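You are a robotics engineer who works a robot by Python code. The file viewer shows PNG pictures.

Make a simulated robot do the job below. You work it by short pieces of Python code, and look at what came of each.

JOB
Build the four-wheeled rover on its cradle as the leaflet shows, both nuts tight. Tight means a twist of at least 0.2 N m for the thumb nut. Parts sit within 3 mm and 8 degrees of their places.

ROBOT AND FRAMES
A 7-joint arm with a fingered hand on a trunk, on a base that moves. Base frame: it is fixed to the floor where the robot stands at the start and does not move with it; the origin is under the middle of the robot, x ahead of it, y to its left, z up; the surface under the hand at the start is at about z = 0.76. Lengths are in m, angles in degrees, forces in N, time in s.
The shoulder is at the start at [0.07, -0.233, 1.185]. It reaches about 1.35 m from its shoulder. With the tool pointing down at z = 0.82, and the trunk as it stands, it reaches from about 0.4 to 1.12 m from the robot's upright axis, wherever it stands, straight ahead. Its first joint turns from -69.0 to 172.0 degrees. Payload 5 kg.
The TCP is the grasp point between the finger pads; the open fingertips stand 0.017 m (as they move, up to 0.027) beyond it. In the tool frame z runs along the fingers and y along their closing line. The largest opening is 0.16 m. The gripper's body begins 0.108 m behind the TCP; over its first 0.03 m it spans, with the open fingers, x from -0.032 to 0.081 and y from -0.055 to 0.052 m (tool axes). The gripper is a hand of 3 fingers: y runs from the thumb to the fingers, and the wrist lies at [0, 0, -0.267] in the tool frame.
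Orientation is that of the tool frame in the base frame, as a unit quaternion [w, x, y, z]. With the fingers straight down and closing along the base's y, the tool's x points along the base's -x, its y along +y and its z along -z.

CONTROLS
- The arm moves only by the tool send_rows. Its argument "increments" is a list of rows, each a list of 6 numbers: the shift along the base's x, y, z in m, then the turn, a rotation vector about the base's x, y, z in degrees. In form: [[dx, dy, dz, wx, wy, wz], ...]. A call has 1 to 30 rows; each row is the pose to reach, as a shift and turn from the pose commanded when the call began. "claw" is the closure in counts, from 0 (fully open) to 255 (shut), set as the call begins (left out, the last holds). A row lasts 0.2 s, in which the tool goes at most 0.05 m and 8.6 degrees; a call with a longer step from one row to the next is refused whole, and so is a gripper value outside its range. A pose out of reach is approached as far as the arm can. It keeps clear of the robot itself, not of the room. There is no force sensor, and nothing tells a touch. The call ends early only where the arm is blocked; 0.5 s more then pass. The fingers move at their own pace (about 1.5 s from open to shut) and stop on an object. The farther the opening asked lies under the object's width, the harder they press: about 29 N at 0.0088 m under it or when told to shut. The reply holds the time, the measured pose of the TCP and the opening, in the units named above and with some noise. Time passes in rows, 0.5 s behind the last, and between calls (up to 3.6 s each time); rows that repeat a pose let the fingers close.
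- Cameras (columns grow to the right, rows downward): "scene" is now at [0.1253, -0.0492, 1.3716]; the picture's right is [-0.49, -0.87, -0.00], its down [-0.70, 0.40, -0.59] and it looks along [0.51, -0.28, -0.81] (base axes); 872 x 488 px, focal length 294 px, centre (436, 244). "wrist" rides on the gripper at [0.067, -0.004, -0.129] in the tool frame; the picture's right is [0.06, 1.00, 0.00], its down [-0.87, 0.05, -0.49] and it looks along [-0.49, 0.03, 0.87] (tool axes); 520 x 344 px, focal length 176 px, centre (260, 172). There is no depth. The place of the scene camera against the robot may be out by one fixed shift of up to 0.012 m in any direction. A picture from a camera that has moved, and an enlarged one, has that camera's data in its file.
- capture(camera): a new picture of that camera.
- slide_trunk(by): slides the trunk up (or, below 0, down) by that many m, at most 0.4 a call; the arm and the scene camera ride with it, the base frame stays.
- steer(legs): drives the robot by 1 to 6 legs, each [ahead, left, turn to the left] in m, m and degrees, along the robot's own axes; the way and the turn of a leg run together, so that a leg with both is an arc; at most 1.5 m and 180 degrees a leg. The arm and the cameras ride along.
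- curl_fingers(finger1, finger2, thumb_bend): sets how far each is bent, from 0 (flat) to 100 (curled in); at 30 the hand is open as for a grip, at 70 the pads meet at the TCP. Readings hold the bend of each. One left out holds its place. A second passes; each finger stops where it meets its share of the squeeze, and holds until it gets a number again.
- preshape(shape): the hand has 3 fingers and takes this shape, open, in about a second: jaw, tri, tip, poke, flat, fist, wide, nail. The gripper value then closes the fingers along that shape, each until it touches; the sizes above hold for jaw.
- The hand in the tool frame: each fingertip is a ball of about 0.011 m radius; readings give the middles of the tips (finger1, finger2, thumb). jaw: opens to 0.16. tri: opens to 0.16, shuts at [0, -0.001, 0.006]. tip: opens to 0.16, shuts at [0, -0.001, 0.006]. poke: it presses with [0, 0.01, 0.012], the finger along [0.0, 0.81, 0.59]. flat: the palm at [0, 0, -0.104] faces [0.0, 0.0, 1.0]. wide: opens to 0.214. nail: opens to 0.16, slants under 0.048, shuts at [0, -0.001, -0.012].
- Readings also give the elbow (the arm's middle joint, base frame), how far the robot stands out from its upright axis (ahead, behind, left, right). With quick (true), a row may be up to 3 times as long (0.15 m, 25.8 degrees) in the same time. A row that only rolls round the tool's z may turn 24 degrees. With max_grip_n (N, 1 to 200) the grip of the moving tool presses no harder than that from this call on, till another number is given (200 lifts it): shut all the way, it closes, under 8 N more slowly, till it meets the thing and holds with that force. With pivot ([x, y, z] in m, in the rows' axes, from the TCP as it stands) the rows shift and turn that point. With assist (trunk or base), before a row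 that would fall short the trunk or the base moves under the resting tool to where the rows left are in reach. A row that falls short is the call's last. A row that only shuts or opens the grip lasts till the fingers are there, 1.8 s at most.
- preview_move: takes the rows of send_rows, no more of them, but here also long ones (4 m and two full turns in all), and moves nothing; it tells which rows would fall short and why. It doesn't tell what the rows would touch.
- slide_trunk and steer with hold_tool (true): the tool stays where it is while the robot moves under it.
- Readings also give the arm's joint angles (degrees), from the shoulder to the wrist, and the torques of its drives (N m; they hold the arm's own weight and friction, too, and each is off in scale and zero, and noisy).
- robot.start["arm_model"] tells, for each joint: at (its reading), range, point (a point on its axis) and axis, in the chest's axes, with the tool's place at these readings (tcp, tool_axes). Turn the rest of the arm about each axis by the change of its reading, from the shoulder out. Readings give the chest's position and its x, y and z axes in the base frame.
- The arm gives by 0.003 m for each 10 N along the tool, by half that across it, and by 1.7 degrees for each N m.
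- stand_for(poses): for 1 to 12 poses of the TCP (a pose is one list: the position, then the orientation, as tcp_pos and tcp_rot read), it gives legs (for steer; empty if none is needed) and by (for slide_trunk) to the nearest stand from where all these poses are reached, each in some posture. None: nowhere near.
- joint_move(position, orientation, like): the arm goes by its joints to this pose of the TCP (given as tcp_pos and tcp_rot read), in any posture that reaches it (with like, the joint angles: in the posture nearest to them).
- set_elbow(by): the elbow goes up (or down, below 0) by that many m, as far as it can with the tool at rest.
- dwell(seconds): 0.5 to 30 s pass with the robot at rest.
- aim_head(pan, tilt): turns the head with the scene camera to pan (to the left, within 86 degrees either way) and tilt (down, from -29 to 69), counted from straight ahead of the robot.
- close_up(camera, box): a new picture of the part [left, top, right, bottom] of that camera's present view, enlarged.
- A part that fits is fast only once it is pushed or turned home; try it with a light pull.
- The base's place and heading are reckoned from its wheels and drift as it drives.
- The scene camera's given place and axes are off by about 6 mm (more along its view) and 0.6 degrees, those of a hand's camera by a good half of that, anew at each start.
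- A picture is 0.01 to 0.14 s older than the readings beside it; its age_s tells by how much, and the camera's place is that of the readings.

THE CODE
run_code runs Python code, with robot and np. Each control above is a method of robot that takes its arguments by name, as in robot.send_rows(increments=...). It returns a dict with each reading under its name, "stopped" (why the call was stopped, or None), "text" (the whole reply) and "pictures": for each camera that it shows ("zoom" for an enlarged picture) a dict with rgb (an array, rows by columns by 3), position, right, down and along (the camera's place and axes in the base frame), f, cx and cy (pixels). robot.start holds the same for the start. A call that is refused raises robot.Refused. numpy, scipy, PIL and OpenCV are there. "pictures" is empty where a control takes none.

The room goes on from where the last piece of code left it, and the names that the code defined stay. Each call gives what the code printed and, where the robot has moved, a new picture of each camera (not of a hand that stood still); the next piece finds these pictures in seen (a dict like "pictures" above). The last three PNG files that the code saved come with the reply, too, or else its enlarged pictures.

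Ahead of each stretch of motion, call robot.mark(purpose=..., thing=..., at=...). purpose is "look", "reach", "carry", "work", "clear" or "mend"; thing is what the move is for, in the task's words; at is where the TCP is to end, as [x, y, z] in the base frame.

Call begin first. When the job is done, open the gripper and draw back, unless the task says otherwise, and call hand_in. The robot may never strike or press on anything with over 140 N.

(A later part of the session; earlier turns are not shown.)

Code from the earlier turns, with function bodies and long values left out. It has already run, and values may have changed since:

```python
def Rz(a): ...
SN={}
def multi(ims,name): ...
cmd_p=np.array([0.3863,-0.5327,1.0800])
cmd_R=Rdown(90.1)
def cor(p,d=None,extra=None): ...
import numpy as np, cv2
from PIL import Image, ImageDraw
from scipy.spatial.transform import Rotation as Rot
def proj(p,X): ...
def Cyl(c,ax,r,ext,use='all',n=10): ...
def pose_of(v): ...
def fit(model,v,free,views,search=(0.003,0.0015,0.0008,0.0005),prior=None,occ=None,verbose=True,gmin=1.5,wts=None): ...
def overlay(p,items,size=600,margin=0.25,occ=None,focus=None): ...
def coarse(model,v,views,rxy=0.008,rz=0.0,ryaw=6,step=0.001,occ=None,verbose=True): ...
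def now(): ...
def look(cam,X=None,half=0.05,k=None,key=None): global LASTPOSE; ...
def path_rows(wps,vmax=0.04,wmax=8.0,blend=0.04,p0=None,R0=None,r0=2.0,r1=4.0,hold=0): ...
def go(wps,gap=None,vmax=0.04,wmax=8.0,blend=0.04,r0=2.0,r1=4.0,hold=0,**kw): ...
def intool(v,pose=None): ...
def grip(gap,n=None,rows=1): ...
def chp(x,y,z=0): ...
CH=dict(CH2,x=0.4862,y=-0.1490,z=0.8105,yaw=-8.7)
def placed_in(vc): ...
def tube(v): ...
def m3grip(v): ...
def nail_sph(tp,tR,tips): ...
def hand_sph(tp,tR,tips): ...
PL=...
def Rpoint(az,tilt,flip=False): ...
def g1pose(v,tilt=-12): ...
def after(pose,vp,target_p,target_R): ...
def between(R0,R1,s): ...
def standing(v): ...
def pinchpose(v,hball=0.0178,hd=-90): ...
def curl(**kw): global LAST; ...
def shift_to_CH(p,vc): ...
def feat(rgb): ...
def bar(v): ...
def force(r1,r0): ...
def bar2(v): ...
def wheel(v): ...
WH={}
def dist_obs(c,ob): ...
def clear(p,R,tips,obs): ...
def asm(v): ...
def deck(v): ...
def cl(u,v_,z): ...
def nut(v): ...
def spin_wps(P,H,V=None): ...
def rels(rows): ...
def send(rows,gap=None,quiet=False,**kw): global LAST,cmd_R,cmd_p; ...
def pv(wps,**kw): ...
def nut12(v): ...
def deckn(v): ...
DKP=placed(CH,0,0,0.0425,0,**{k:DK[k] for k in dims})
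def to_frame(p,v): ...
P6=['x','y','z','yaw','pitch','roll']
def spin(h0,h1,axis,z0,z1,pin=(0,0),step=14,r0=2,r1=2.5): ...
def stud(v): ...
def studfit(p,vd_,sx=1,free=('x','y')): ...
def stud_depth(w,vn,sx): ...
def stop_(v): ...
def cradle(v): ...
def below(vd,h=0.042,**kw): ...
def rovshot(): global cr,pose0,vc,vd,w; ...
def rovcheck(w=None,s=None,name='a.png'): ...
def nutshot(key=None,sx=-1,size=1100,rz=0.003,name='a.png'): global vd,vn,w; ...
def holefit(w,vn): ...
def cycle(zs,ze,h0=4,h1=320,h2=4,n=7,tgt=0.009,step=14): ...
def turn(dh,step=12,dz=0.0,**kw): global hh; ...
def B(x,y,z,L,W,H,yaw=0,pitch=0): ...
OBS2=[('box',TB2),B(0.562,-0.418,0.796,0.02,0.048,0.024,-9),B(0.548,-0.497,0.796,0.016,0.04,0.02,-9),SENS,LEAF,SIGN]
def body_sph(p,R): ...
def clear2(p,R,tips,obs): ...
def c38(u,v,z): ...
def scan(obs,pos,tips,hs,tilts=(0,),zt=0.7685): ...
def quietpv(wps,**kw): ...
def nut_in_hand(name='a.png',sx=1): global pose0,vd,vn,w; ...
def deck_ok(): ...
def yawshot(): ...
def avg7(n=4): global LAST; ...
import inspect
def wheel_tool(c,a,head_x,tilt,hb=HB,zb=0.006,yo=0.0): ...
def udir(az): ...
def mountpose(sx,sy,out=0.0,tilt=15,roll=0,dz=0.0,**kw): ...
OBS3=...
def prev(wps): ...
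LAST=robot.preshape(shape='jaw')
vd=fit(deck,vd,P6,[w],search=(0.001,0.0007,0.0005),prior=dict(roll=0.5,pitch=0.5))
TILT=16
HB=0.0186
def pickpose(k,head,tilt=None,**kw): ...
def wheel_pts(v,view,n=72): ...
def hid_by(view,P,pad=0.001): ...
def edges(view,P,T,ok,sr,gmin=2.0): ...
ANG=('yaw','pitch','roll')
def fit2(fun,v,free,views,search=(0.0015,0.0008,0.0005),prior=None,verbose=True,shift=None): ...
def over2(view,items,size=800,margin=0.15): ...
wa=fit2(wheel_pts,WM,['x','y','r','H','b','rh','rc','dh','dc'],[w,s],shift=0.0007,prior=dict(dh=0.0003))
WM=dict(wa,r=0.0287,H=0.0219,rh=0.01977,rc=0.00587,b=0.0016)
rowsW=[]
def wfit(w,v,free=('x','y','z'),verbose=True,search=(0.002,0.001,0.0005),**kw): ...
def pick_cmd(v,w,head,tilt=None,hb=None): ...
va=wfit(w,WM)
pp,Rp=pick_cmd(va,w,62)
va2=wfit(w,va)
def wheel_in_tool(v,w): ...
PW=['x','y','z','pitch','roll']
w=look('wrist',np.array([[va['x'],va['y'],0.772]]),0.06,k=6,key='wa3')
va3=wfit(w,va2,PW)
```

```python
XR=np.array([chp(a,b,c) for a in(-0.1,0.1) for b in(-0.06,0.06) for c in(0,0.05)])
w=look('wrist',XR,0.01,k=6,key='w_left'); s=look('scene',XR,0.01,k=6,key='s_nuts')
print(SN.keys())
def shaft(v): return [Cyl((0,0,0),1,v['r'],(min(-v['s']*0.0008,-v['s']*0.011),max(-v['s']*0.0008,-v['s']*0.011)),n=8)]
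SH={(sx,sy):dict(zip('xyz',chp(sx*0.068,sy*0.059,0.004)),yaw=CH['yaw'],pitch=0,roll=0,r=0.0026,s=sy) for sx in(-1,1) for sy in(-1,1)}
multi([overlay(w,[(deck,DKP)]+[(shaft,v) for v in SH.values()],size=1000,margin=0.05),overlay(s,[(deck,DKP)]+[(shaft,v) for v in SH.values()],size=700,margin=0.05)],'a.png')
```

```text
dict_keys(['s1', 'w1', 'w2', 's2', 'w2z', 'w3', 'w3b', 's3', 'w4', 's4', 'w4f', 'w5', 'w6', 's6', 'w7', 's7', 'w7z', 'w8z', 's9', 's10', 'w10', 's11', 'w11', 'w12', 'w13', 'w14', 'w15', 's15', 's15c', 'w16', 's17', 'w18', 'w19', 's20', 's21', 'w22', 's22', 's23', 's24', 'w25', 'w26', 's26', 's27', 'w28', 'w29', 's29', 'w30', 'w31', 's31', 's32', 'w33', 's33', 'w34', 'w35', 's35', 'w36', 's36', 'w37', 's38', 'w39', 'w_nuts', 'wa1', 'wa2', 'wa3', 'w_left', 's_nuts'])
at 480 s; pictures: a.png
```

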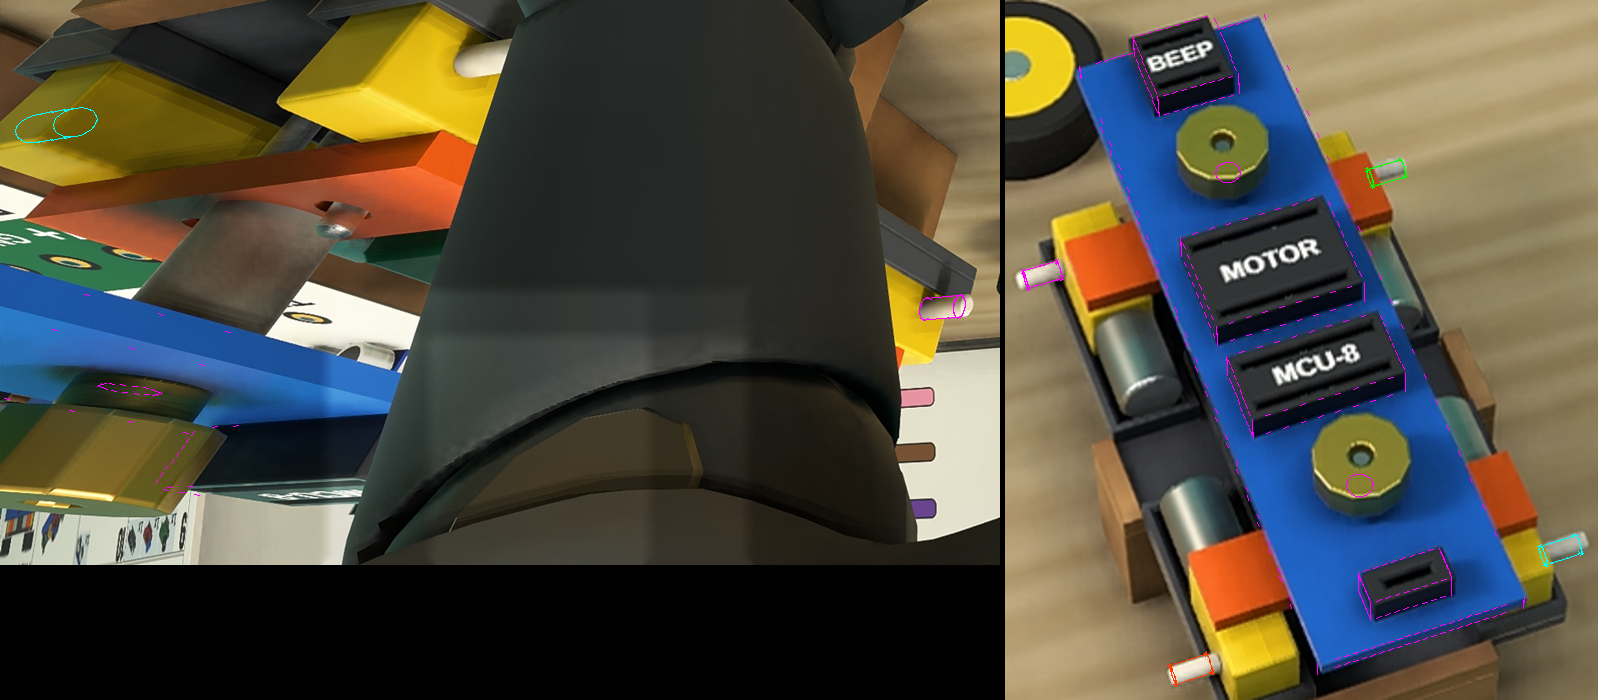

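```python
print(PL)
def shaft_pts(v,view,n=8):
    """origin: middle of the tip; the shaft runs back along -s*y"""
    p,R=pose_of(v); c=R.T@(np.array(view['position'])-p); r=v['r']; s_=v['s']; b=v['b']
    a0=np.arctan2(c[2],c[0]); da=np.arccos(r/np.hypot(c[0],c[2])); P=[];T=[]
    for sg in(-1,1):
        yy=-s_*np.linspace(b+0.0006,v.get('L',0.008),n); P.append(np.stack([r*np.cos(a0+sg*da)+0*yy,yy,r*np.sin(a0+sg*da)+0*yy],1)); T.append(np.tile([0,1.,0],(n,1)))
    q=a0+(np.pi if c[1]*s_>0 else 0)+np.linspace(-0.8,0.8,7); rr=r-0.5*b
    P.append(np.stack([rr*np.cos(q),0*q-s_*0.1*b,rr*np.sin(q)],1)); T.append(np.stack([-np.sin(q),0*q,np.cos(q)],1))
    P=np.concatenate(P)@R.T+p; return P,np.concatenate(T)@R.T,np.ones(len(P),bool)
def deckpose(vw,v0=None,rxy=0.0035,rz=0.0035,occ=None,pr=0.3,verbose=True):
    v=coarse(deck,v0 or DKP,[vw],rxy=rxy,rz=rz,ryaw=0,step=0.0007,verbose=False,occ=occ)
    return fit(deck,dict(v,pitch=0,roll=0),P6,[vw],search=(0.001,0.0007,0.0005),prior=dict(roll=pr,pitch=pr),occ=occ,verbose=verbose)
VW={}
for k in ['w_nuts','s_nuts']:
    vw=cor(SN[k]); vd_=deckpose(vw,rz=0.0035 if k[0]=='w' else 0) if k[0]=='w' else fit(deck,coarse(deck,DKP,[vw],rxy=0.004,ryaw=0),['x','y','yaw'],[vw],search=(0.001,0.0007,0.0005))
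    VW[k]=to_frame(vw,vd_); VW[k].pop('sph',None)
SD={}
ims=[]
for sx in(-1,1):
    for sy in(-1,1):
        v=dict(x=sx*0.068,y=sy*0.060,z=-0.038,yaw=0,pitch=0,roll=0,r=0.0026,b=0.0007,s=sy,L=0.0075 if (sx,sy)!=(1,-1) else 0.005)
        print(sx,sy,end=' '); v=fit2(shaft_pts,v,['x','y','z'],list(VW.values()),search=(0.0016,0.001,0.0005),prior=dict(z=0.0005)); SD[sx,sy]=v
        ims+=[over2(vw,[(shaft_pts,v)],200,0.5) for vw in VW.values()]
multi(ims,'a.png')
```

```text
[(<function motor at 0x7f652f20ce00>, {'side': -1, 'L': 0.0366786, 'W': 0.0184884, 'H': 0.0200788, 'cl': 0.0252476, 'r': 0.0091448, 'cz': 0.0100394, 'sx': 0.0105364, 'sz': 0.0100394, 'sr': 0.0025843999999999997, 'sl': 0.0135184, 'x': np.float64(0.4327695661432922), 'y': np.float64(-0.17729073106454657), 'z': np.float64(0.8055), 'yaw': -9.45, 'pitch': 0, 'roll': 0}), (<function motor at 0x7f652f20ce00>, {'side': 1, 'L': 0.0366786, 'W': 0.0184884, 'H': 0.0200788, 'cl': 0.0252476, 'r': 0.0091448, 'cz': 0.0100394, 'sx': 0.0105364, 'sz': 0.0100394, 'sr': 0.0025843999999999997, 'sl': 0.0135184, 'x': np.float64(0.44472236857350544), 'y': np.float64(-0.10547868114209769), 'z': np.float64(0.8055), 'yaw': -9.45, 'pitch': 0, 'roll': 0}), (<function motor at 0x7f652f20ce00>, {'side': 1, 'L': 0.0366786, 'W': 0.0184884, 'H': 0.0200788, 'cl': 0.0252476, 'r': 0.0091448, 'cz': 0.0100394, 'sx': 0.0105364, 'sz': 0.0100394, 'sr': 0.0025843999999999997, 'sl': 0.0135184, 'x': np.float64(0.5266776314264946), 'y': np.float64(-0.1929213188579023), 'z': np.float64(0.8055), 'yaw': 170.55, 'pitch': 0, 'roll': 0}), (<function motor at 0x7f652f20ce00>, {'side': -1, 'L': 0.0366786, 'W': 0.0184884, 'H': 0.0200788, 'cl': 0.0252476, 'r': 0.0091448, 'cz': 0.0100394, 'sx': 0.0105364, 'sz': 0.0100394, 'sr': 0.0025843999999999997, 'sl': 0.0135184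, 'x': np.float64(0.5386304338567078), 'y': np.float64(-0.12110926893545343), 'z': np.float64(0.8055), 'yaw': 170.55, 'pitch': 0, 'roll': 0}), (<function box at 0x7f652ee7cae0>, {'L': 0.058, 'W': 0.0362, 'H': 0.0228, 'x': np.float64(0.4857), 'y': np.float64(-0.1492), 'z': np.float64(0.8055), 'yaw': -9.45, 'pitch': 0, 'roll': 0}), (<function bar at 0x7f652f20c220>, {'L': 0.092, 'W': 0.022, 'H': 0.006, 'r0': 0.0034, 'r1': 0.0029, 'p': 0.016, 'c': 0.001, 'x': np.float64(0.43243282011246925), 'y': np.float64(-0.14033391028528142), 'z': np.float64(0.826), 'yaw': 80.55, 'pitch': 0, 'roll': 0}), (<function bar at 0x7f652f20c220>, {'L': 0.092, 'W': 0.022, 'H': 0.006, 'r0': 0.0034, 'r1': 0.0029, 'p': 0.016, 'c': 0.001, 'x': np.float64(0.5389671798875307), 'y': np.float64(-0.15806608971471858), 'z': np.float64(0.826), 'yaw': 80.55, 'pitch': 0, 'roll': 0}), (<function tube at 0x7f652f1f7240>, {'r': 0.009, 'H': 0.022, 'ri': 0.0042, 'x': np.float64(0.5389671798875307), 'y': np.float64(-0.15806608971471858), 'z': np.float64(0.832), 'yaw': -9.45, 'pitch': 0, 'roll': 0}), (<function tube at 0x7f652f1f7240>, {'r': 0.009, 'H': 0.022, 'ri': 0.0042, 'x': np.float64(0.43243282011246925), 'y': np.float64(-0.14033391028528142), 'z': np.float64(0.832), 'yaw': -9.45, 'pitch': 0, 'roll': 0})]
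x=0.4854(0.05) y=-0.1504(0.05) z=0.8537(0.12) yaw=-9.06(0.03) pitch=-0.04(0.07) roll=-0.16(0.19) | n,med mm [(409, 0.09)]
coarse [0. 0. 0.] 0 4.91
x=0.4857(0.05) y=-0.1488(0.04) yaw=-9.04(0.03) | n,med mm [(437, 0.19)]
-1 -1 x=-0.06779(0.09) y=-0.06043(0.13) z=-0.03833(0.27) | [(23, 0.054), (23, 0.09)] 
-1 1 x=-0.06848(0.08) y=0.05931(0.05) z=-0.03743(0.27) | [(23, 0.056), (23, 0.059)] 
1 -1 x=0.06873(0.35) y=-0.05942(0.21) z=-0.03850(0.45) | [(23, 0.057), (21, 0.442)] 
1 1 x=0.06809(0.31) y=0.05968(0.06) z=-0.03813(0.40) | [(23, 0.174), (23, 0.066)]
at 480 s; pictures: a.png
```

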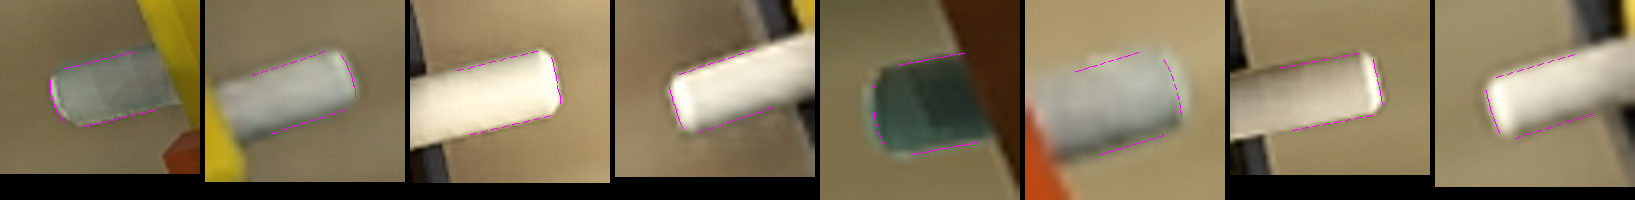

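```python
DK2=dict(DKP,x=0.4856,y=-0.1495,z=0.8536,yaw=-9.05,pitch=0,roll=0)
def wheel_goal(pw,Rw,vdk,sx,sy,out,roll=0,dz=0.0,dx=0.0,level=True):
    """tool pose that puts the wheel (pw,Rw in the tool) on the shaft's axis, its hole face 'out' beyond the shaft's tip"""
    c,Rd=pose_of(vdk); S=SD[sx,sy]; Rl=Rz(vdk['yaw']) if level else Rd
    a=-sy*Rl[:,1]; u=Rl[:,2]*np.cos(np.radians(roll))+Rl[:,0]*np.sin(np.radians(roll))
    at=-Rw[:,2]; ut=np.array([1.,0,0]); ut-=at*(ut@at); ut/=np.linalg.norm(ut)
    R=np.stack([a,u,np.cross(a,u)],1)@np.stack([at,ut,np.cross(at,ut)],1).T
    return c+Rd@np.array([S['x']+dx,S['y'],S['z']+dz])-a*out-R@pw,R
ROV=[B(0.4857,-0.1492,0.761,0.18,0.12,0.071,-9.05,0),B(0.4876,-0.1497,0.83,0.205,0.056,0.0425,-9.05,0)]
def pathclear(wps,obs,tips,held=None,**kw):
    rows=path_rows(wps,**kw); out=[]
    for p,R in rows:
        sp=hand_sph(p,R,tips)+body_sph(p,R)+([(p+R@c,r) for c,r in held] if held else [])
        out.append([min(dist_obs(c,o)-rr for c,rr in sp) for o in obs])
    return (np.array(out)*1000).round().astype(int)
def wheel_sph(pw,Rw): return [(pw+Rw@np.array([0.0177*np.cos(a),0.0177*np.sin(a),0.011]),0.0135) for a in np.linspace(0,2*np.pi,10,endpoint=False)]
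pw,Rw=intool(va3,SN['wa3']['tool'])
pm,Rm=wheel_goal(pw,Rw,DK2,-1,-1,0.007); print(pm)
wps=[(cmd_p+[0,0,0.06],cmd_R),(np.array([0.43,-0.03,0.925]),between(cmd_R,Rm,0.3)),(np.array([0.40,-0.20,0.93]),between(cmd_R,Rm,0.85)),(pm+[-0.002,-0.012,0.06],Rm),(pm,Rm,0.02)]
print(pathclear(wps,ROV+OBS3+OBS2[4:5],LAST['fingertips'],wheel_sph(pw,Rw),blend=0.05).T)
print(quietpv(wps,blend=0.05))
```

```text
[ 0.402  -0.2285  0.8167]
[[ 57  67  69  65  60  63  64  62  60  60  60  61  61  60  50  34  20  13   9   7   5   5]
 [ 87  86  80  73  65  58  51  40  30  21  19  20  21  22  26  34  43  44  41  38  37  37]
 [306 311 308 299 287 277 265 248 230 212 196 182 170 157 135  99  68  46  30  19  14  13]
 [400 402 398 389 378 369 358 344 322 300 276 251 228 205 179 151 133 124 122 122 122 122]
 [475 477 472 461 448 437 424 408 380 354 329 300 272 246 216 187 167 155 149 146 144 144]
 [332 336 331 320 307 295 281 263 243 224 206 190 175 155 129  98  69  46  28  15  10   9]
 [444 447 440 428 412 397 381 361 339 318 291 263 234 205 170 126  90  66  51  40  34  33]
 [229 238 239 233 225 219 211 200 186 173 160 147 136 126 109  86  62  43  28  19  16  16]
 [603 605 598 586 572 556 530 493 453 418 386 359 336 318 299 281 267 257 250 245 243 243]]
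every row is in reach
at 480 s; pictures: scene, wrist
```

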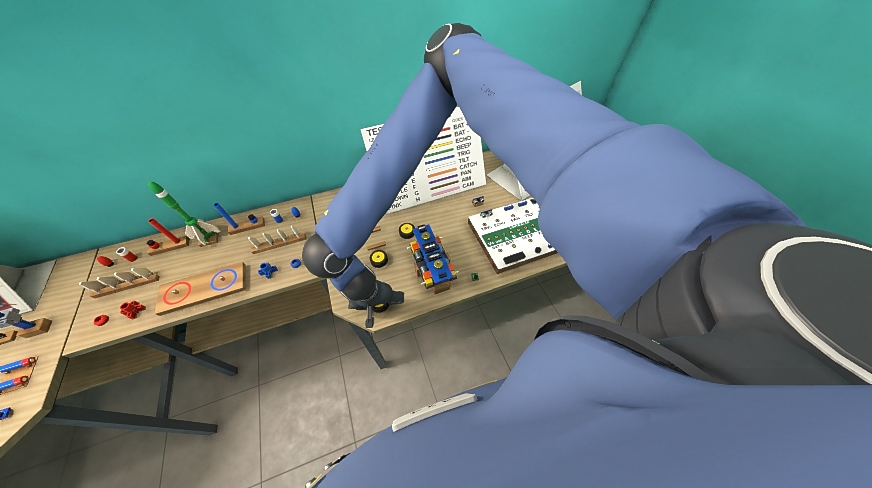

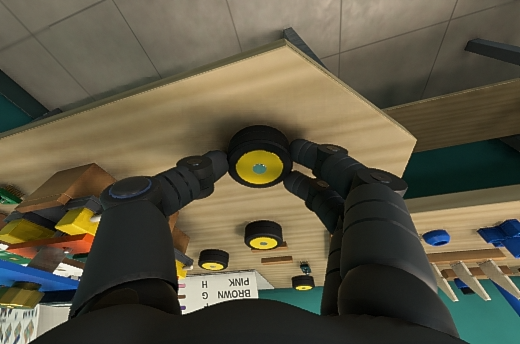

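```python
robot.mark(purpose='carry',thing='wheel',at=pm.tolist())
wps=[(cmd_p+[0,0,0.06],cmd_R),(np.array([0.43,-0.03,0.935]),between(cmd_R,Rm,0.3)),(np.array([0.40,-0.20,0.94]),between(cmd_R,Rm,0.85)),(pm+[-0.002,-0.012,0.07],Rm),(pm+[0,-0.002,0.02],Rm,0.025)]
r=go(wps,blend=0.05); print(r['elbow'])
def wheelshot(sx,sy,key=None,scene=True,v0=None):
    global w,s,vw_,vd,pw,Rw
    tp,tR=now(); c=tp+tR@pw
    w=look('wrist',np.vstack([XR,c+[0,0,0.03],c-[0,0,0.03],c+tR@[0,0,-0.03]]),0.02,k=6,key=key)
    tp,tR=w['tool']; p=tp+tR@pw; R=tR@Rw; y_,pi_,ro_=Rot.from_matrix(R).as_euler('ZYX',degrees=True)
    # fit in the tool frame to keep the angles small
    wt=to_frame(w,dict(zip('xyz',tp),**dict(zip(ANG,Rot.from_matrix(tR@Rw).as_euler('ZYX',degrees=True)))))
    q=Rw.T@pw; v=fit2(wheel_pts,dict(WM,x=q[0],y=q[1],z=q[2],yaw=0,pitch=0,roll=0),PW,[wt],search=(0.002,0.001,0.0005))
    p_,R_=pose_of(v); pw,Rw=Rw@p_,Rw@R_
    p=tp+tR@pw; R=tR@Rw; vw_=dict(WM,**dict(zip('xyz',p)),**dict(zip(ANG,Rot.from_matrix(R).as_euler('ZYX',degrees=True))))
    wheel_in_tool(vw_,w)
    w2=dict(w,sph=w['sph']+[(tp+tR@c_,r_+0.002) for c_,r_ in wheel_sph(pw,Rw)]+[(p+R[:,2]*0.011,0.02)])
    vd=deckpose(w2,v0 or DK2,rxy=0.004,rz=0.004)
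    c,Rd=pose_of(vd); S=SD[sx,sy]; d=Rd.T@(p-c)-[S['x'],S['y'],S['z']]; a=Rd.T@R[:,2]*sy
    print('hole face from shaft tip mm: dx %.2f out %.2f dz %.2f | axis lean x %.2f z %.2f'%(d[0]*1e3,d[1]*sy*1e3,d[2]*1e3,np.degrees(a[0])*sy,np.degrees(a[2])*sy))
    SW=[dict(SD[k],**dict(zip('xyz',c+Rd@[SD[k]['x'],SD[k]['y'],SD[k]['z']])),yaw=vd['yaw']) for k in SD if k[1]==sy]
    ims=[overlay(w2,[(deck,vd)]+[(shaft,dict(v_,s=sy)) for v_ in SW],size=1000,margin=0.12),over2(w,[(wheel_pts,vw_)],450,0.25)]
    if scene:
        s=look('scene',np.vstack([XR,tp+tR@[0,0,-0.27]]),0.03,k=6); ims.append(overlay(s,[(deck,vd),(wheel,vw_)],size=700,margin=0.5))
    multi(ims,'a.png'); return d
d=wheelshot(-1,-1,key='wa4')
```

```text
t 484.3 tcp [0.4018, -0.2309, 0.8362] err mm [-0.2 -0.4 -0.5] deg [0.13 0.17 0.02] gap 0.0492 [58.0, 58.0, 58.0] [[0.015, 0.0347, 0.0063], [-0.0152, 0.0344, 0.0058], [0.0005, -0.0352, 0.0041]]
   q [64.5, 79.7, -123.2, 106.2, 7.9, 45.1, 130.3] tq [18.61, 18.43, 9.11, 9.27, 2.18, 0.96, -0.17] chest [-0.0756, 0.111, 1.4063]
[0.1001, -0.6589, 1.3319]
x=0.00182(0.05) y=0.00143(0.04) z=-0.02443(0.05) pitch=1.75(0.05) roll=0.24(0.07) | [(140, 0.034)] 
pinch centre in tool mm [0.24 2.14 6.08] axis tilt (about y, about x) [17.96 -2.37]
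x=0.4860(0.04) y=-0.1502(0.09) z=0.8518(0.04) yaw=-8.94(0.06) pitch=-0.19(0.03) roll=0.03(0.09) | n,med mm [(401, 0.08)]
hole face from shaft tip mm: dx -1.08 out 8.08 dz 20.91 | axis lean x 0.49 z -1.79
at 484 s; pictures: scene, wrist
```

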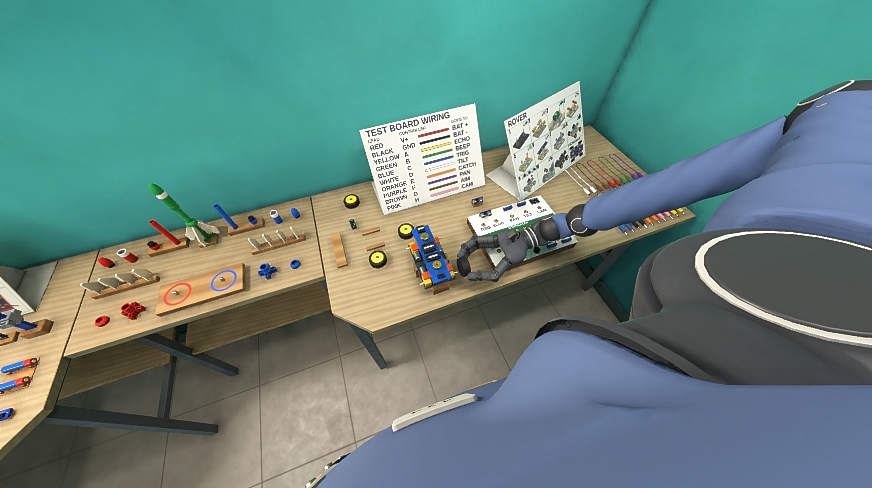

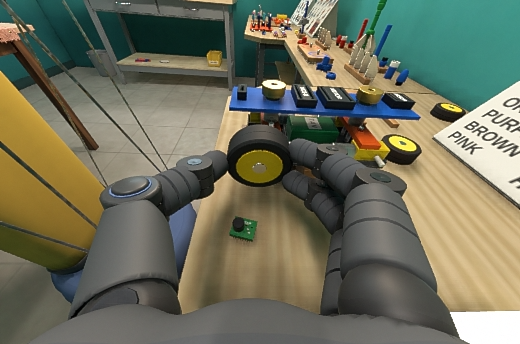

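```python
import os; print(os.getcwd(), Image.open('a.png').size)
im=Image.open('a.png'); im.resize((im.width*3//4,im.height*3//4)).save('a2.png')
wb=look('wrist',np.array([[0.39,-0.255,0.768]]),0.03,k=6,key='wb1')
multi([Image.fromarray(wb['rgb']).resize((wb['rgb'].shape[1]*2,wb['rgb'].shape[0]*2),Image.BICUBIC)],'b.png')
```

```text
/workdir/runs/start0 (2148, 688)
at 484 s; pictures: a2.png, b.png
```

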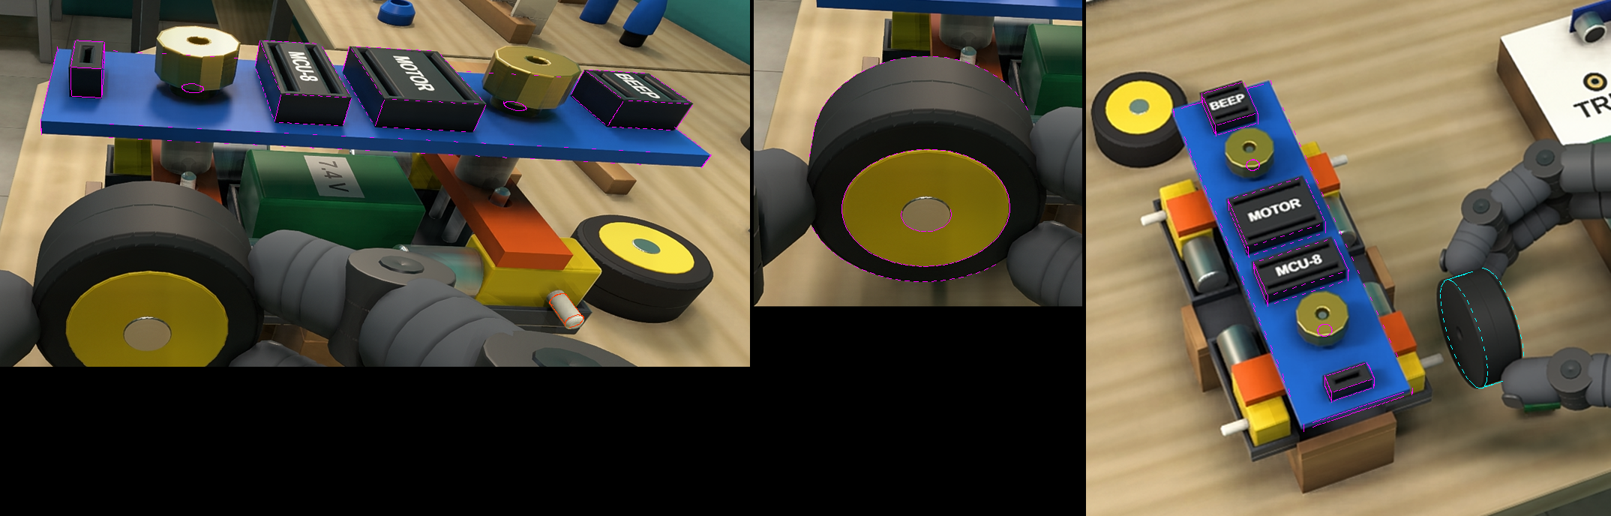

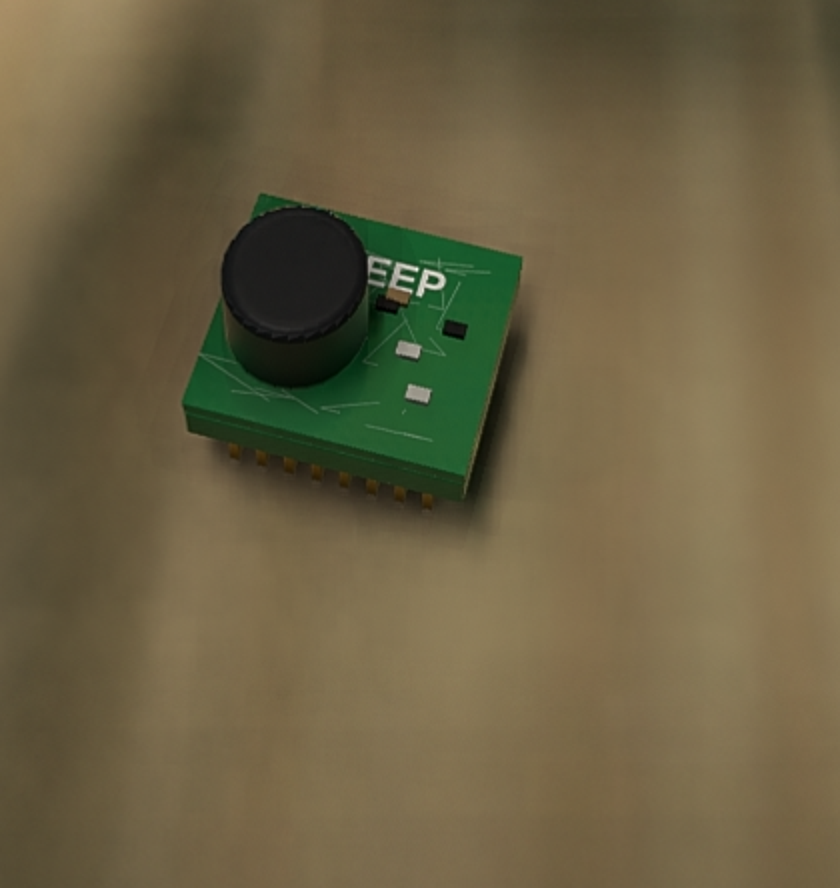

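```python
vs=fit2(wheel_pts,vw_,['x','y'],[s],search=(0.002,0.001,0.0005))
c,R=pose_of(vs)
# rectified view of the hole face
n=500; g=(np.arange(n)-n/2)*0.00012; ex=pose_of(vd)[1][:,0]; ez=np.cross(R[:,2],ex); ez*=np.sign(ez[2]); ex=np.cross(ez,R[:,2]); ex*=np.sign(ex[0])
P=c+g[None,:,None]*ex-g[:,None,None]*ez; uv=proj(s,P.reshape(-1,3)).reshape(n,n,2).astype(np.float32)-0.5
im=cv2.remap(s['rgb'],uv[...,0],uv[...,1],cv2.INTER_CUBIC); im=np.clip((im.astype(float)-20)*4,0,255).astype(np.uint8)
u=proj(s,c[None])[0].astype(int); cr=s['rgb'][u[1]-80:u[1]+80,u[0]-70:u[0]+90]; cr=np.clip((cr.astype(float)-15)*2.5,0,255).astype(np.uint8)
multi([Image.fromarray(im),Image.fromarray(cr).resize((800,800),Image.BICUBIC)],'a.png')
```

```text
x=0.40810(0.10) y=-0.20596(0.06) | [(66, 0.236)]
at 484 s; pictures: a.png
```

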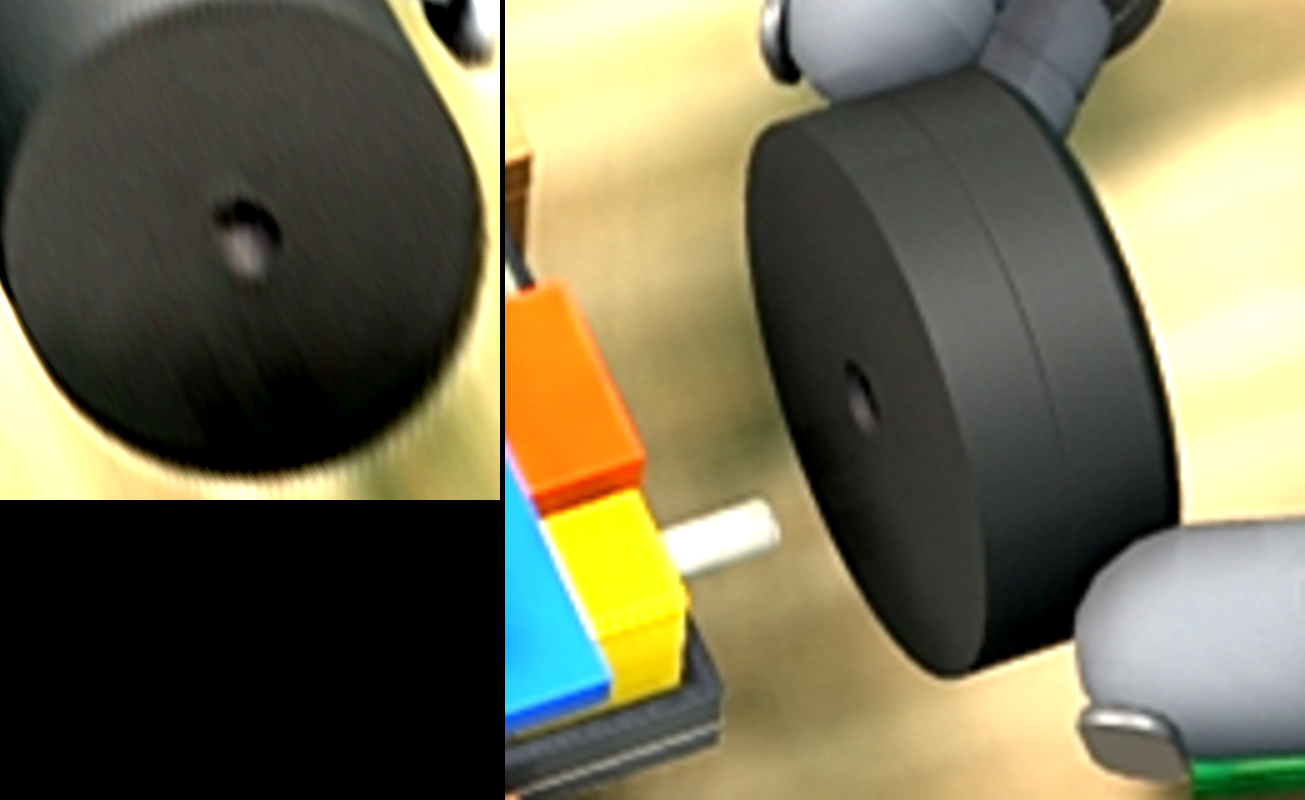

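```python
src=inspect.getsource(wheel_pts)
src=src.replace("    def sil(ph,zc):\n","    def sil(ph,zc):\n        b=v['b'] if zc>H/2 else 0.0001\n").replace("for zc in (H-b,b):","for zc in (H-b,0.0001):")
exec(src)
t_=fit2(wheel_pts,dict(WM,x=va['x'],y=va['y'],z=va['z']+0.001,H=0.021),['x','y','z','H'],[SN['wa1']])
t2=fit2(wheel_pts,dict(WM,x=va2['x'],y=va2['y'],z=va2['z']+0.001,H=0.021),['x','y','z','H'],[SN['wa2']])
WM['H']=(t_['H']+t2['H'])/2; HB=0.0178
pw=pw+Rw[:,2]*0.001
def multi2(ims,name,W=1900):
    multi(ims,name); im=Image.open(name)
    if im.width>W: im.resize((W,int(im.height*W/im.width)),Image.LANCZOS).save(name)
exec(inspect.getsource(wheelshot).replace("multi(ims","multi2(ims").replace("size=1000","size=850").replace("size=700,margin=0.5","size=650,margin=0.15"))
d=wheelshot(-1,-1)
def wheel_cmd(sx,sy,out,roll=0,**kw):
    p,R=wheel_goal(pw,Rw,vd,sx,sy,out,roll,level=False,**kw); tp,tR=w['tool']
    return cmd_p+(p-tp),R@tR.T@cmd_R
p,R=wheel_cmd(-1,-1,0.004); print(p,np.degrees(Rot.from_matrix(R@cmd_R.T).as_rotvec()))
go([(p,R,0.012)],r0=1.5,r1=2)
R0=LAST
d=wheelshot(-1,-1,key='wa5')
```

```text
x=0.45696(0.05) y=0.04160(0.02) z=0.76040(0.13) H=0.02068(0.08) | [(168, 0.034)] 
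x=0.45807(0.04) y=0.04231(0.02) z=0.75980(0.09) H=0.02079(0.06) | [(168, 0.035)] 
x=0.00253(0.05) y=0.00137(0.04) z=-0.02316(0.05) pitch=0.00(0.05) roll=0.04(0.07) | [(141, 0.037)] 
pinch centre in tool mm [0.16 2.16 5.68] axis tilt (about y, about x) [17.98 -2.33]
x=0.4860(0.04) y=-0.1502(0.09) z=0.8518(0.04) yaw=-8.95(0.06) pitch=-0.19(0.03) roll=0.03(0.09) | n,med mm [(400, 0.08)]
hole face from shaft tip mm: dx -1.05 out 9.28 dz 20.92 | axis lean x 0.46 z -1.81
[ 0.4037 -0.2254  0.8165] [-1.88   -0.3517 -0.4792]
t 485.6 tcp [0.4044, -0.2254, 0.8166] err mm [ 0.7 -0.   0.1] deg [ 0.08 -0.06  0.01] gap 0.0492 [58.0, 58.0, 58.0] [[0.015, 0.0347, 0.0063], [-0.0152, 0.0344, 0.0058], [0.0005, -0.0352, 0.0041]]
   q [63.2, 78.3, -123.1, 105.7, 8.4, 42.5, 129.2] tq [18.21, 17.93, 9.23, 8.19, 2.23, 0.97, -0.1] chest [-0.0758, 0.1111, 1.4063]
x=0.00258(0.05) y=0.00131(0.03) z=-0.02323(0.05) pitch=0.03(0.05) roll=-0.04(0.07) | [(139, 0.032)] 
pinch centre in tool mm [0.12 2.15 5.77] axis tilt (about y, about x) [17.99 -2.38]
x=0.4861(0.04) y=-0.1501(0.09) z=0.8524(0.03) yaw=-9.03(0.06) pitch=-0.21(0.03) roll=-0.11(0.09) | n,med mm [(411, 0.09)]
hole face from shaft tip mm: dx 0.40 out 3.21 dz 0.08 | axis lean x 0.11 z -0.01
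at 486 s; pictures: scene, wrist, a.png
```

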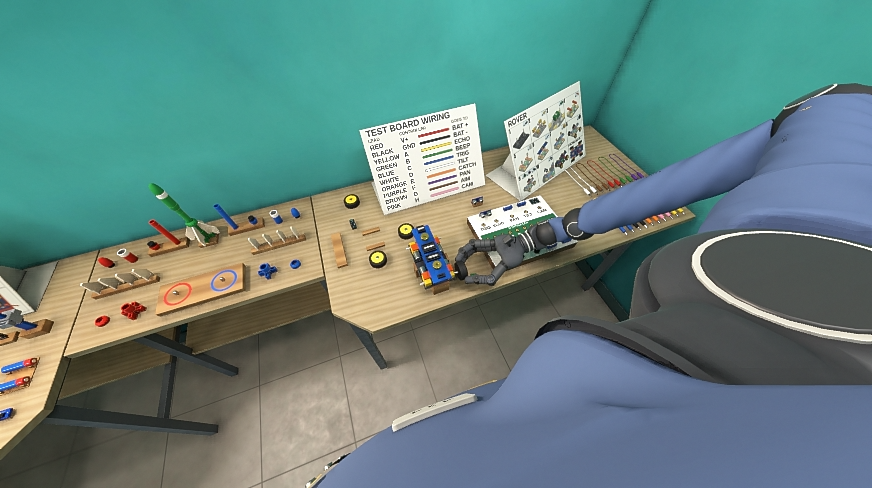

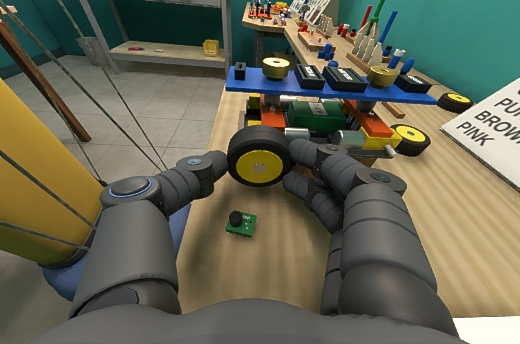

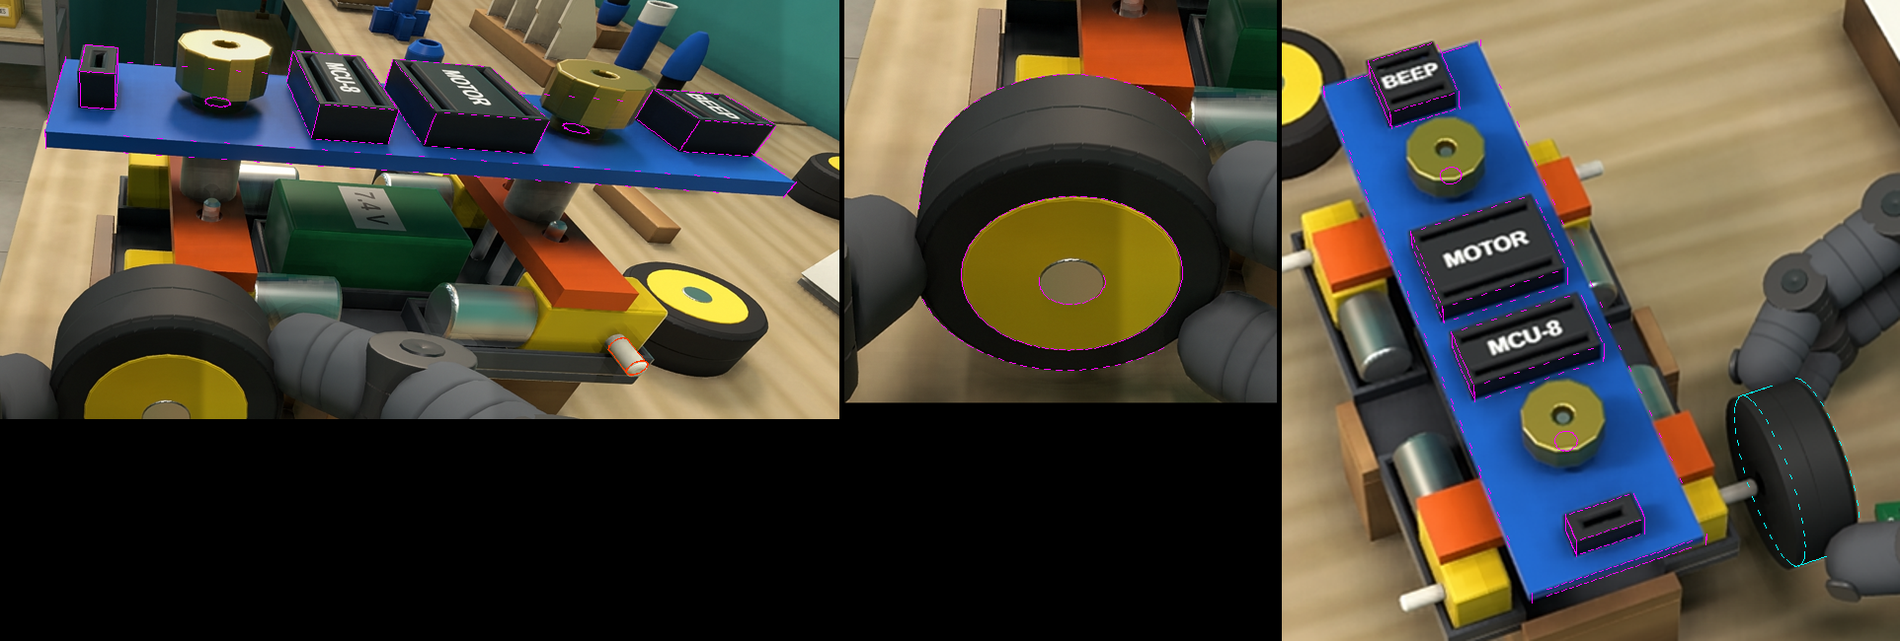

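```python
def scenecheck(sx,sy,name='a.png'):
    c,Rd=pose_of(vd); sf=to_frame(s,vd); p,R=pose_of(vw_)
    S=fit2(shaft_pts,dict(SD[sx,sy],L=0.009),['x','y'],[dict(sf,sph=[])],search=(0.002,0.001,0.0005),verbose=False)
    q=Rd.T@(p-c); Rq=Rd.T@R; v=dict(WM,**dict(zip('xyz',q+[S['x']-SD[sx,sy]['x'],S['y']-SD[sx,sy]['y'],0])),**dict(zip(ANG,Rot.from_matrix(Rq).as_euler('ZYX',degrees=True))))
    v=fit2(wheel_pts,v,['x','y'],[sf],search=(0.002,0.001,0.0005),verbose=False)
    d=np.array([v[k]-S[k] for k in 'xyz']); r_=np.array([S[k] for k in 'xyz'])-sf['position']; 
    print('scene: with dz=%.2f -> dx %.2f out %.2f ; (dx changes by %.2f per mm of dz)'%(d[2]*1e3,d[0]*1e3,d[1]*sy*1e3,r_[0]/r_[2]))
    im=over2(dict(sf,rgb=np.clip(sf['rgb']*1.8,0,255).astype(np.uint8)),[(wheel_pts,v),(shaft_pts,S)],800,0.2); return im
multi2([scenecheck(-1,-1)],'a.png')
```

```text
scene: with dz=0.08 -> dx 0.03 out 3.00 ; (dx changes by -0.51 per mm of dz)
at 486 s; pictures: a.png
```

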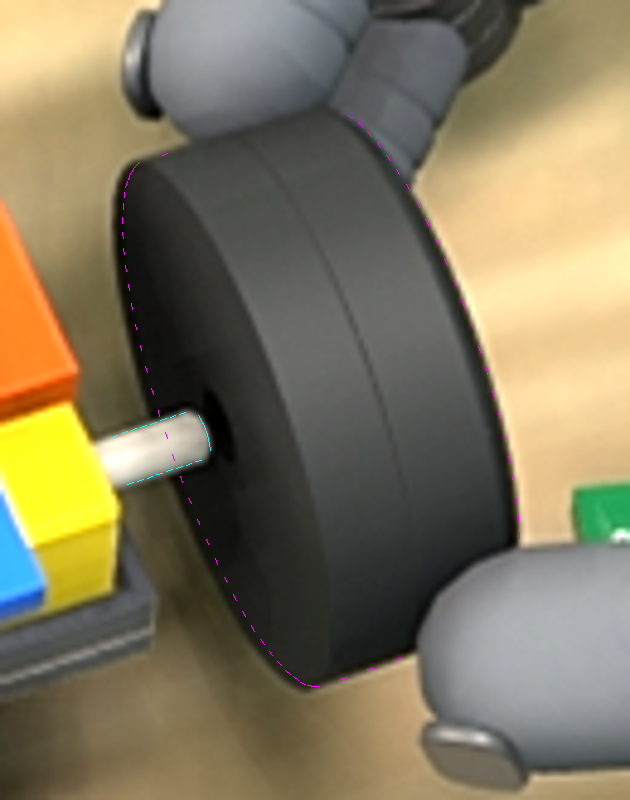

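```python
p,R=wheel_cmd(-1,-1,-0.006,dx=0.0002); pe,_=wheel_cmd(-1,-1,-0.010)
robot.mark(purpose='work',thing='wheel',at=pe.tolist())
go([(p,cmd_R,0.003)],r0=1,r1=1)
print('force',force(LAST,R0))
d=wheelshot(-1,-1)
```

```text
t 487.0 tcp [0.4038, -0.2171, 0.8164] err mm [-1.1 -0.9  0. ] deg [0.15 0.   0.07] gap 0.0478 [58.0, 59.0, 58.0] [[0.015, 0.0347, 0.0063], [-0.0146, 0.0329, 0.0063], [-0.0002, -0.0349, 0.0055]]
   q [62.9, 77.9, -122.8, 106.1, 8.5, 41.7, 129.3] tq [19.07, 17.59, 8.79, 8.81, 2.21, 0.73, -0.16] chest [-0.0758, 0.1111, 1.4063]
force [-0.24 -1.5   0.85  0.12  0.07  0.09]
x=0.00149(0.05) y=0.00140(0.03) z=-0.02371(0.05) pitch=2.98(0.05) roll=1.31(0.06) | [(139, 0.036)] 
pinch centre in tool mm [0.28 1.76 6.24] axis tilt (about y, about x) [21.24 -2.61]
x=0.4862(0.04) y=-0.1514(0.08) z=0.8534(0.03) yaw=-9.12(0.06) pitch=-0.10(0.03) roll=0.13(0.09) | n,med mm [(415, 0.09)]
hole face from shaft tip mm: dx -0.12 out -5.22 dz 0.75 | axis lean x 0.44 z -3.16
at 487 s; pictures: scene, wrist, a.png
```

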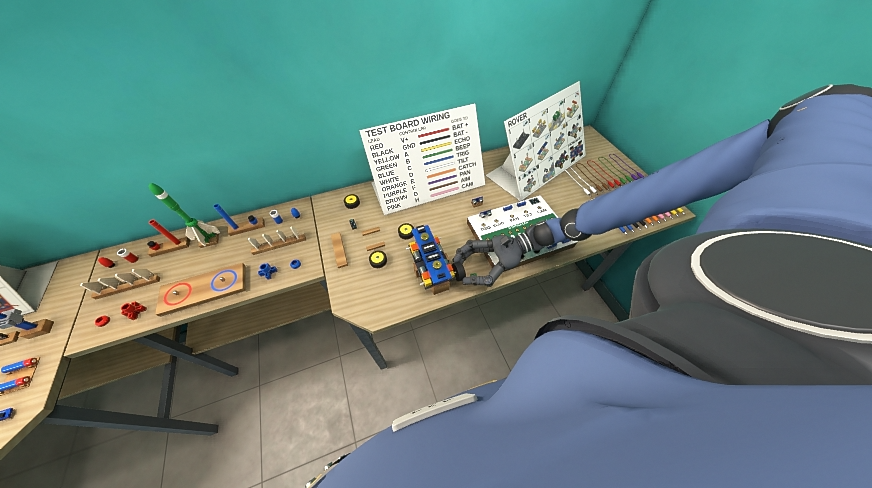

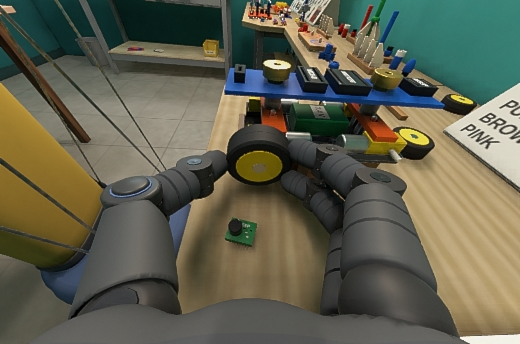

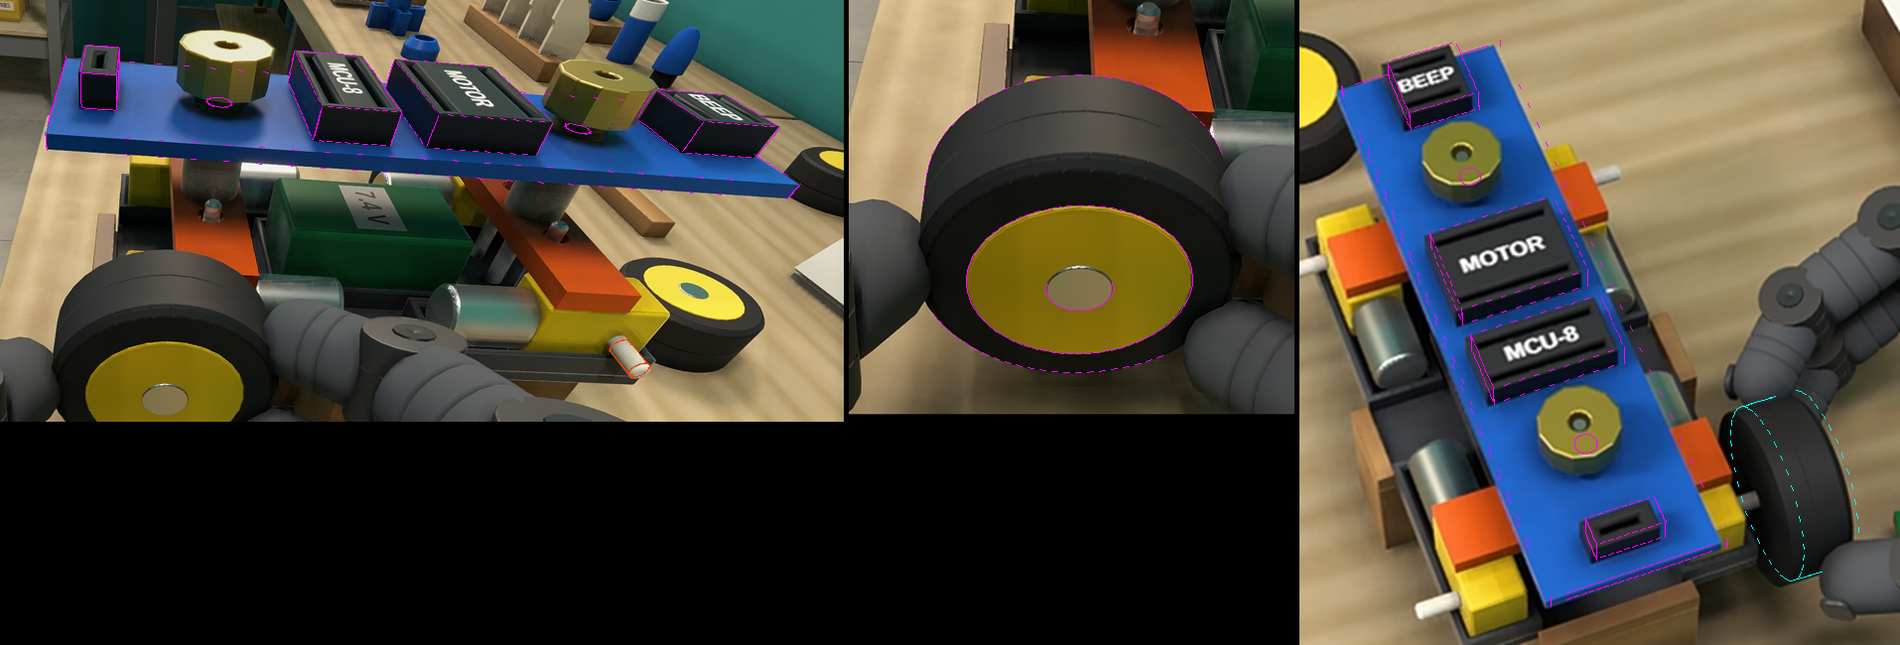

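```python
ey=pose_of(vd)[1][:,1]
go([(cmd_p+ey*0.005+[0,0,0.0009],cmd_R,0.0025)],r0=1,r1=1)
print('force',force(LAST,R0))
d=wheelshot(-1,-1)
multi2([scenecheck(-1,-1)],'b.png')
```

```text
t 488.0 tcp [0.4048, -0.2145, 0.8173] err mm [-0.9 -3.2  0. ] deg [-0.14  0.06 -0.12] gap 0.048 [58.0, 59.0, 58.0] [[0.015, 0.0347, 0.0063], [-0.0158, 0.0331, 0.0047], [-0.0003, -0.0357, 0.0049]]
   q [63.0, 78.0, -122.6, 106.7, 8.2, 40.9, 129.2] tq [18.84, 14.68, 9.89, 11.87, 2.55, 1.3, -0.14] chest [-0.0764, 0.1108, 1.4058]
force [-0.58 -6.44  0.    0.11  0.07  0.15]
x=0.00339(0.05) y=0.00022(0.03) z=-0.02364(0.04) pitch=-2.35(0.06) roll=-0.90(0.07) | [(144, 0.037)] 
pinch centre in tool mm [0.17 1.41 6.29] axis tilt (about y, about x) [18.74 -2.31]
x=0.4855(0.04) y=-0.1506(0.08) z=0.8545(0.03) yaw=-9.17(0.06) pitch=-0.22(0.03) roll=0.01(0.09) | n,med mm [(411, 0.1)]
hole face from shaft tip mm: dx -0.35 out -7.95 dz 0.66 | axis lean x 0.06 z -0.51
scene: with dz=0.66 -> dx -0.35 out -7.95 ; (dx changes by -0.51 per mm of dz)
at 488 s; pictures: scene, wrist, a.png, b.png
```

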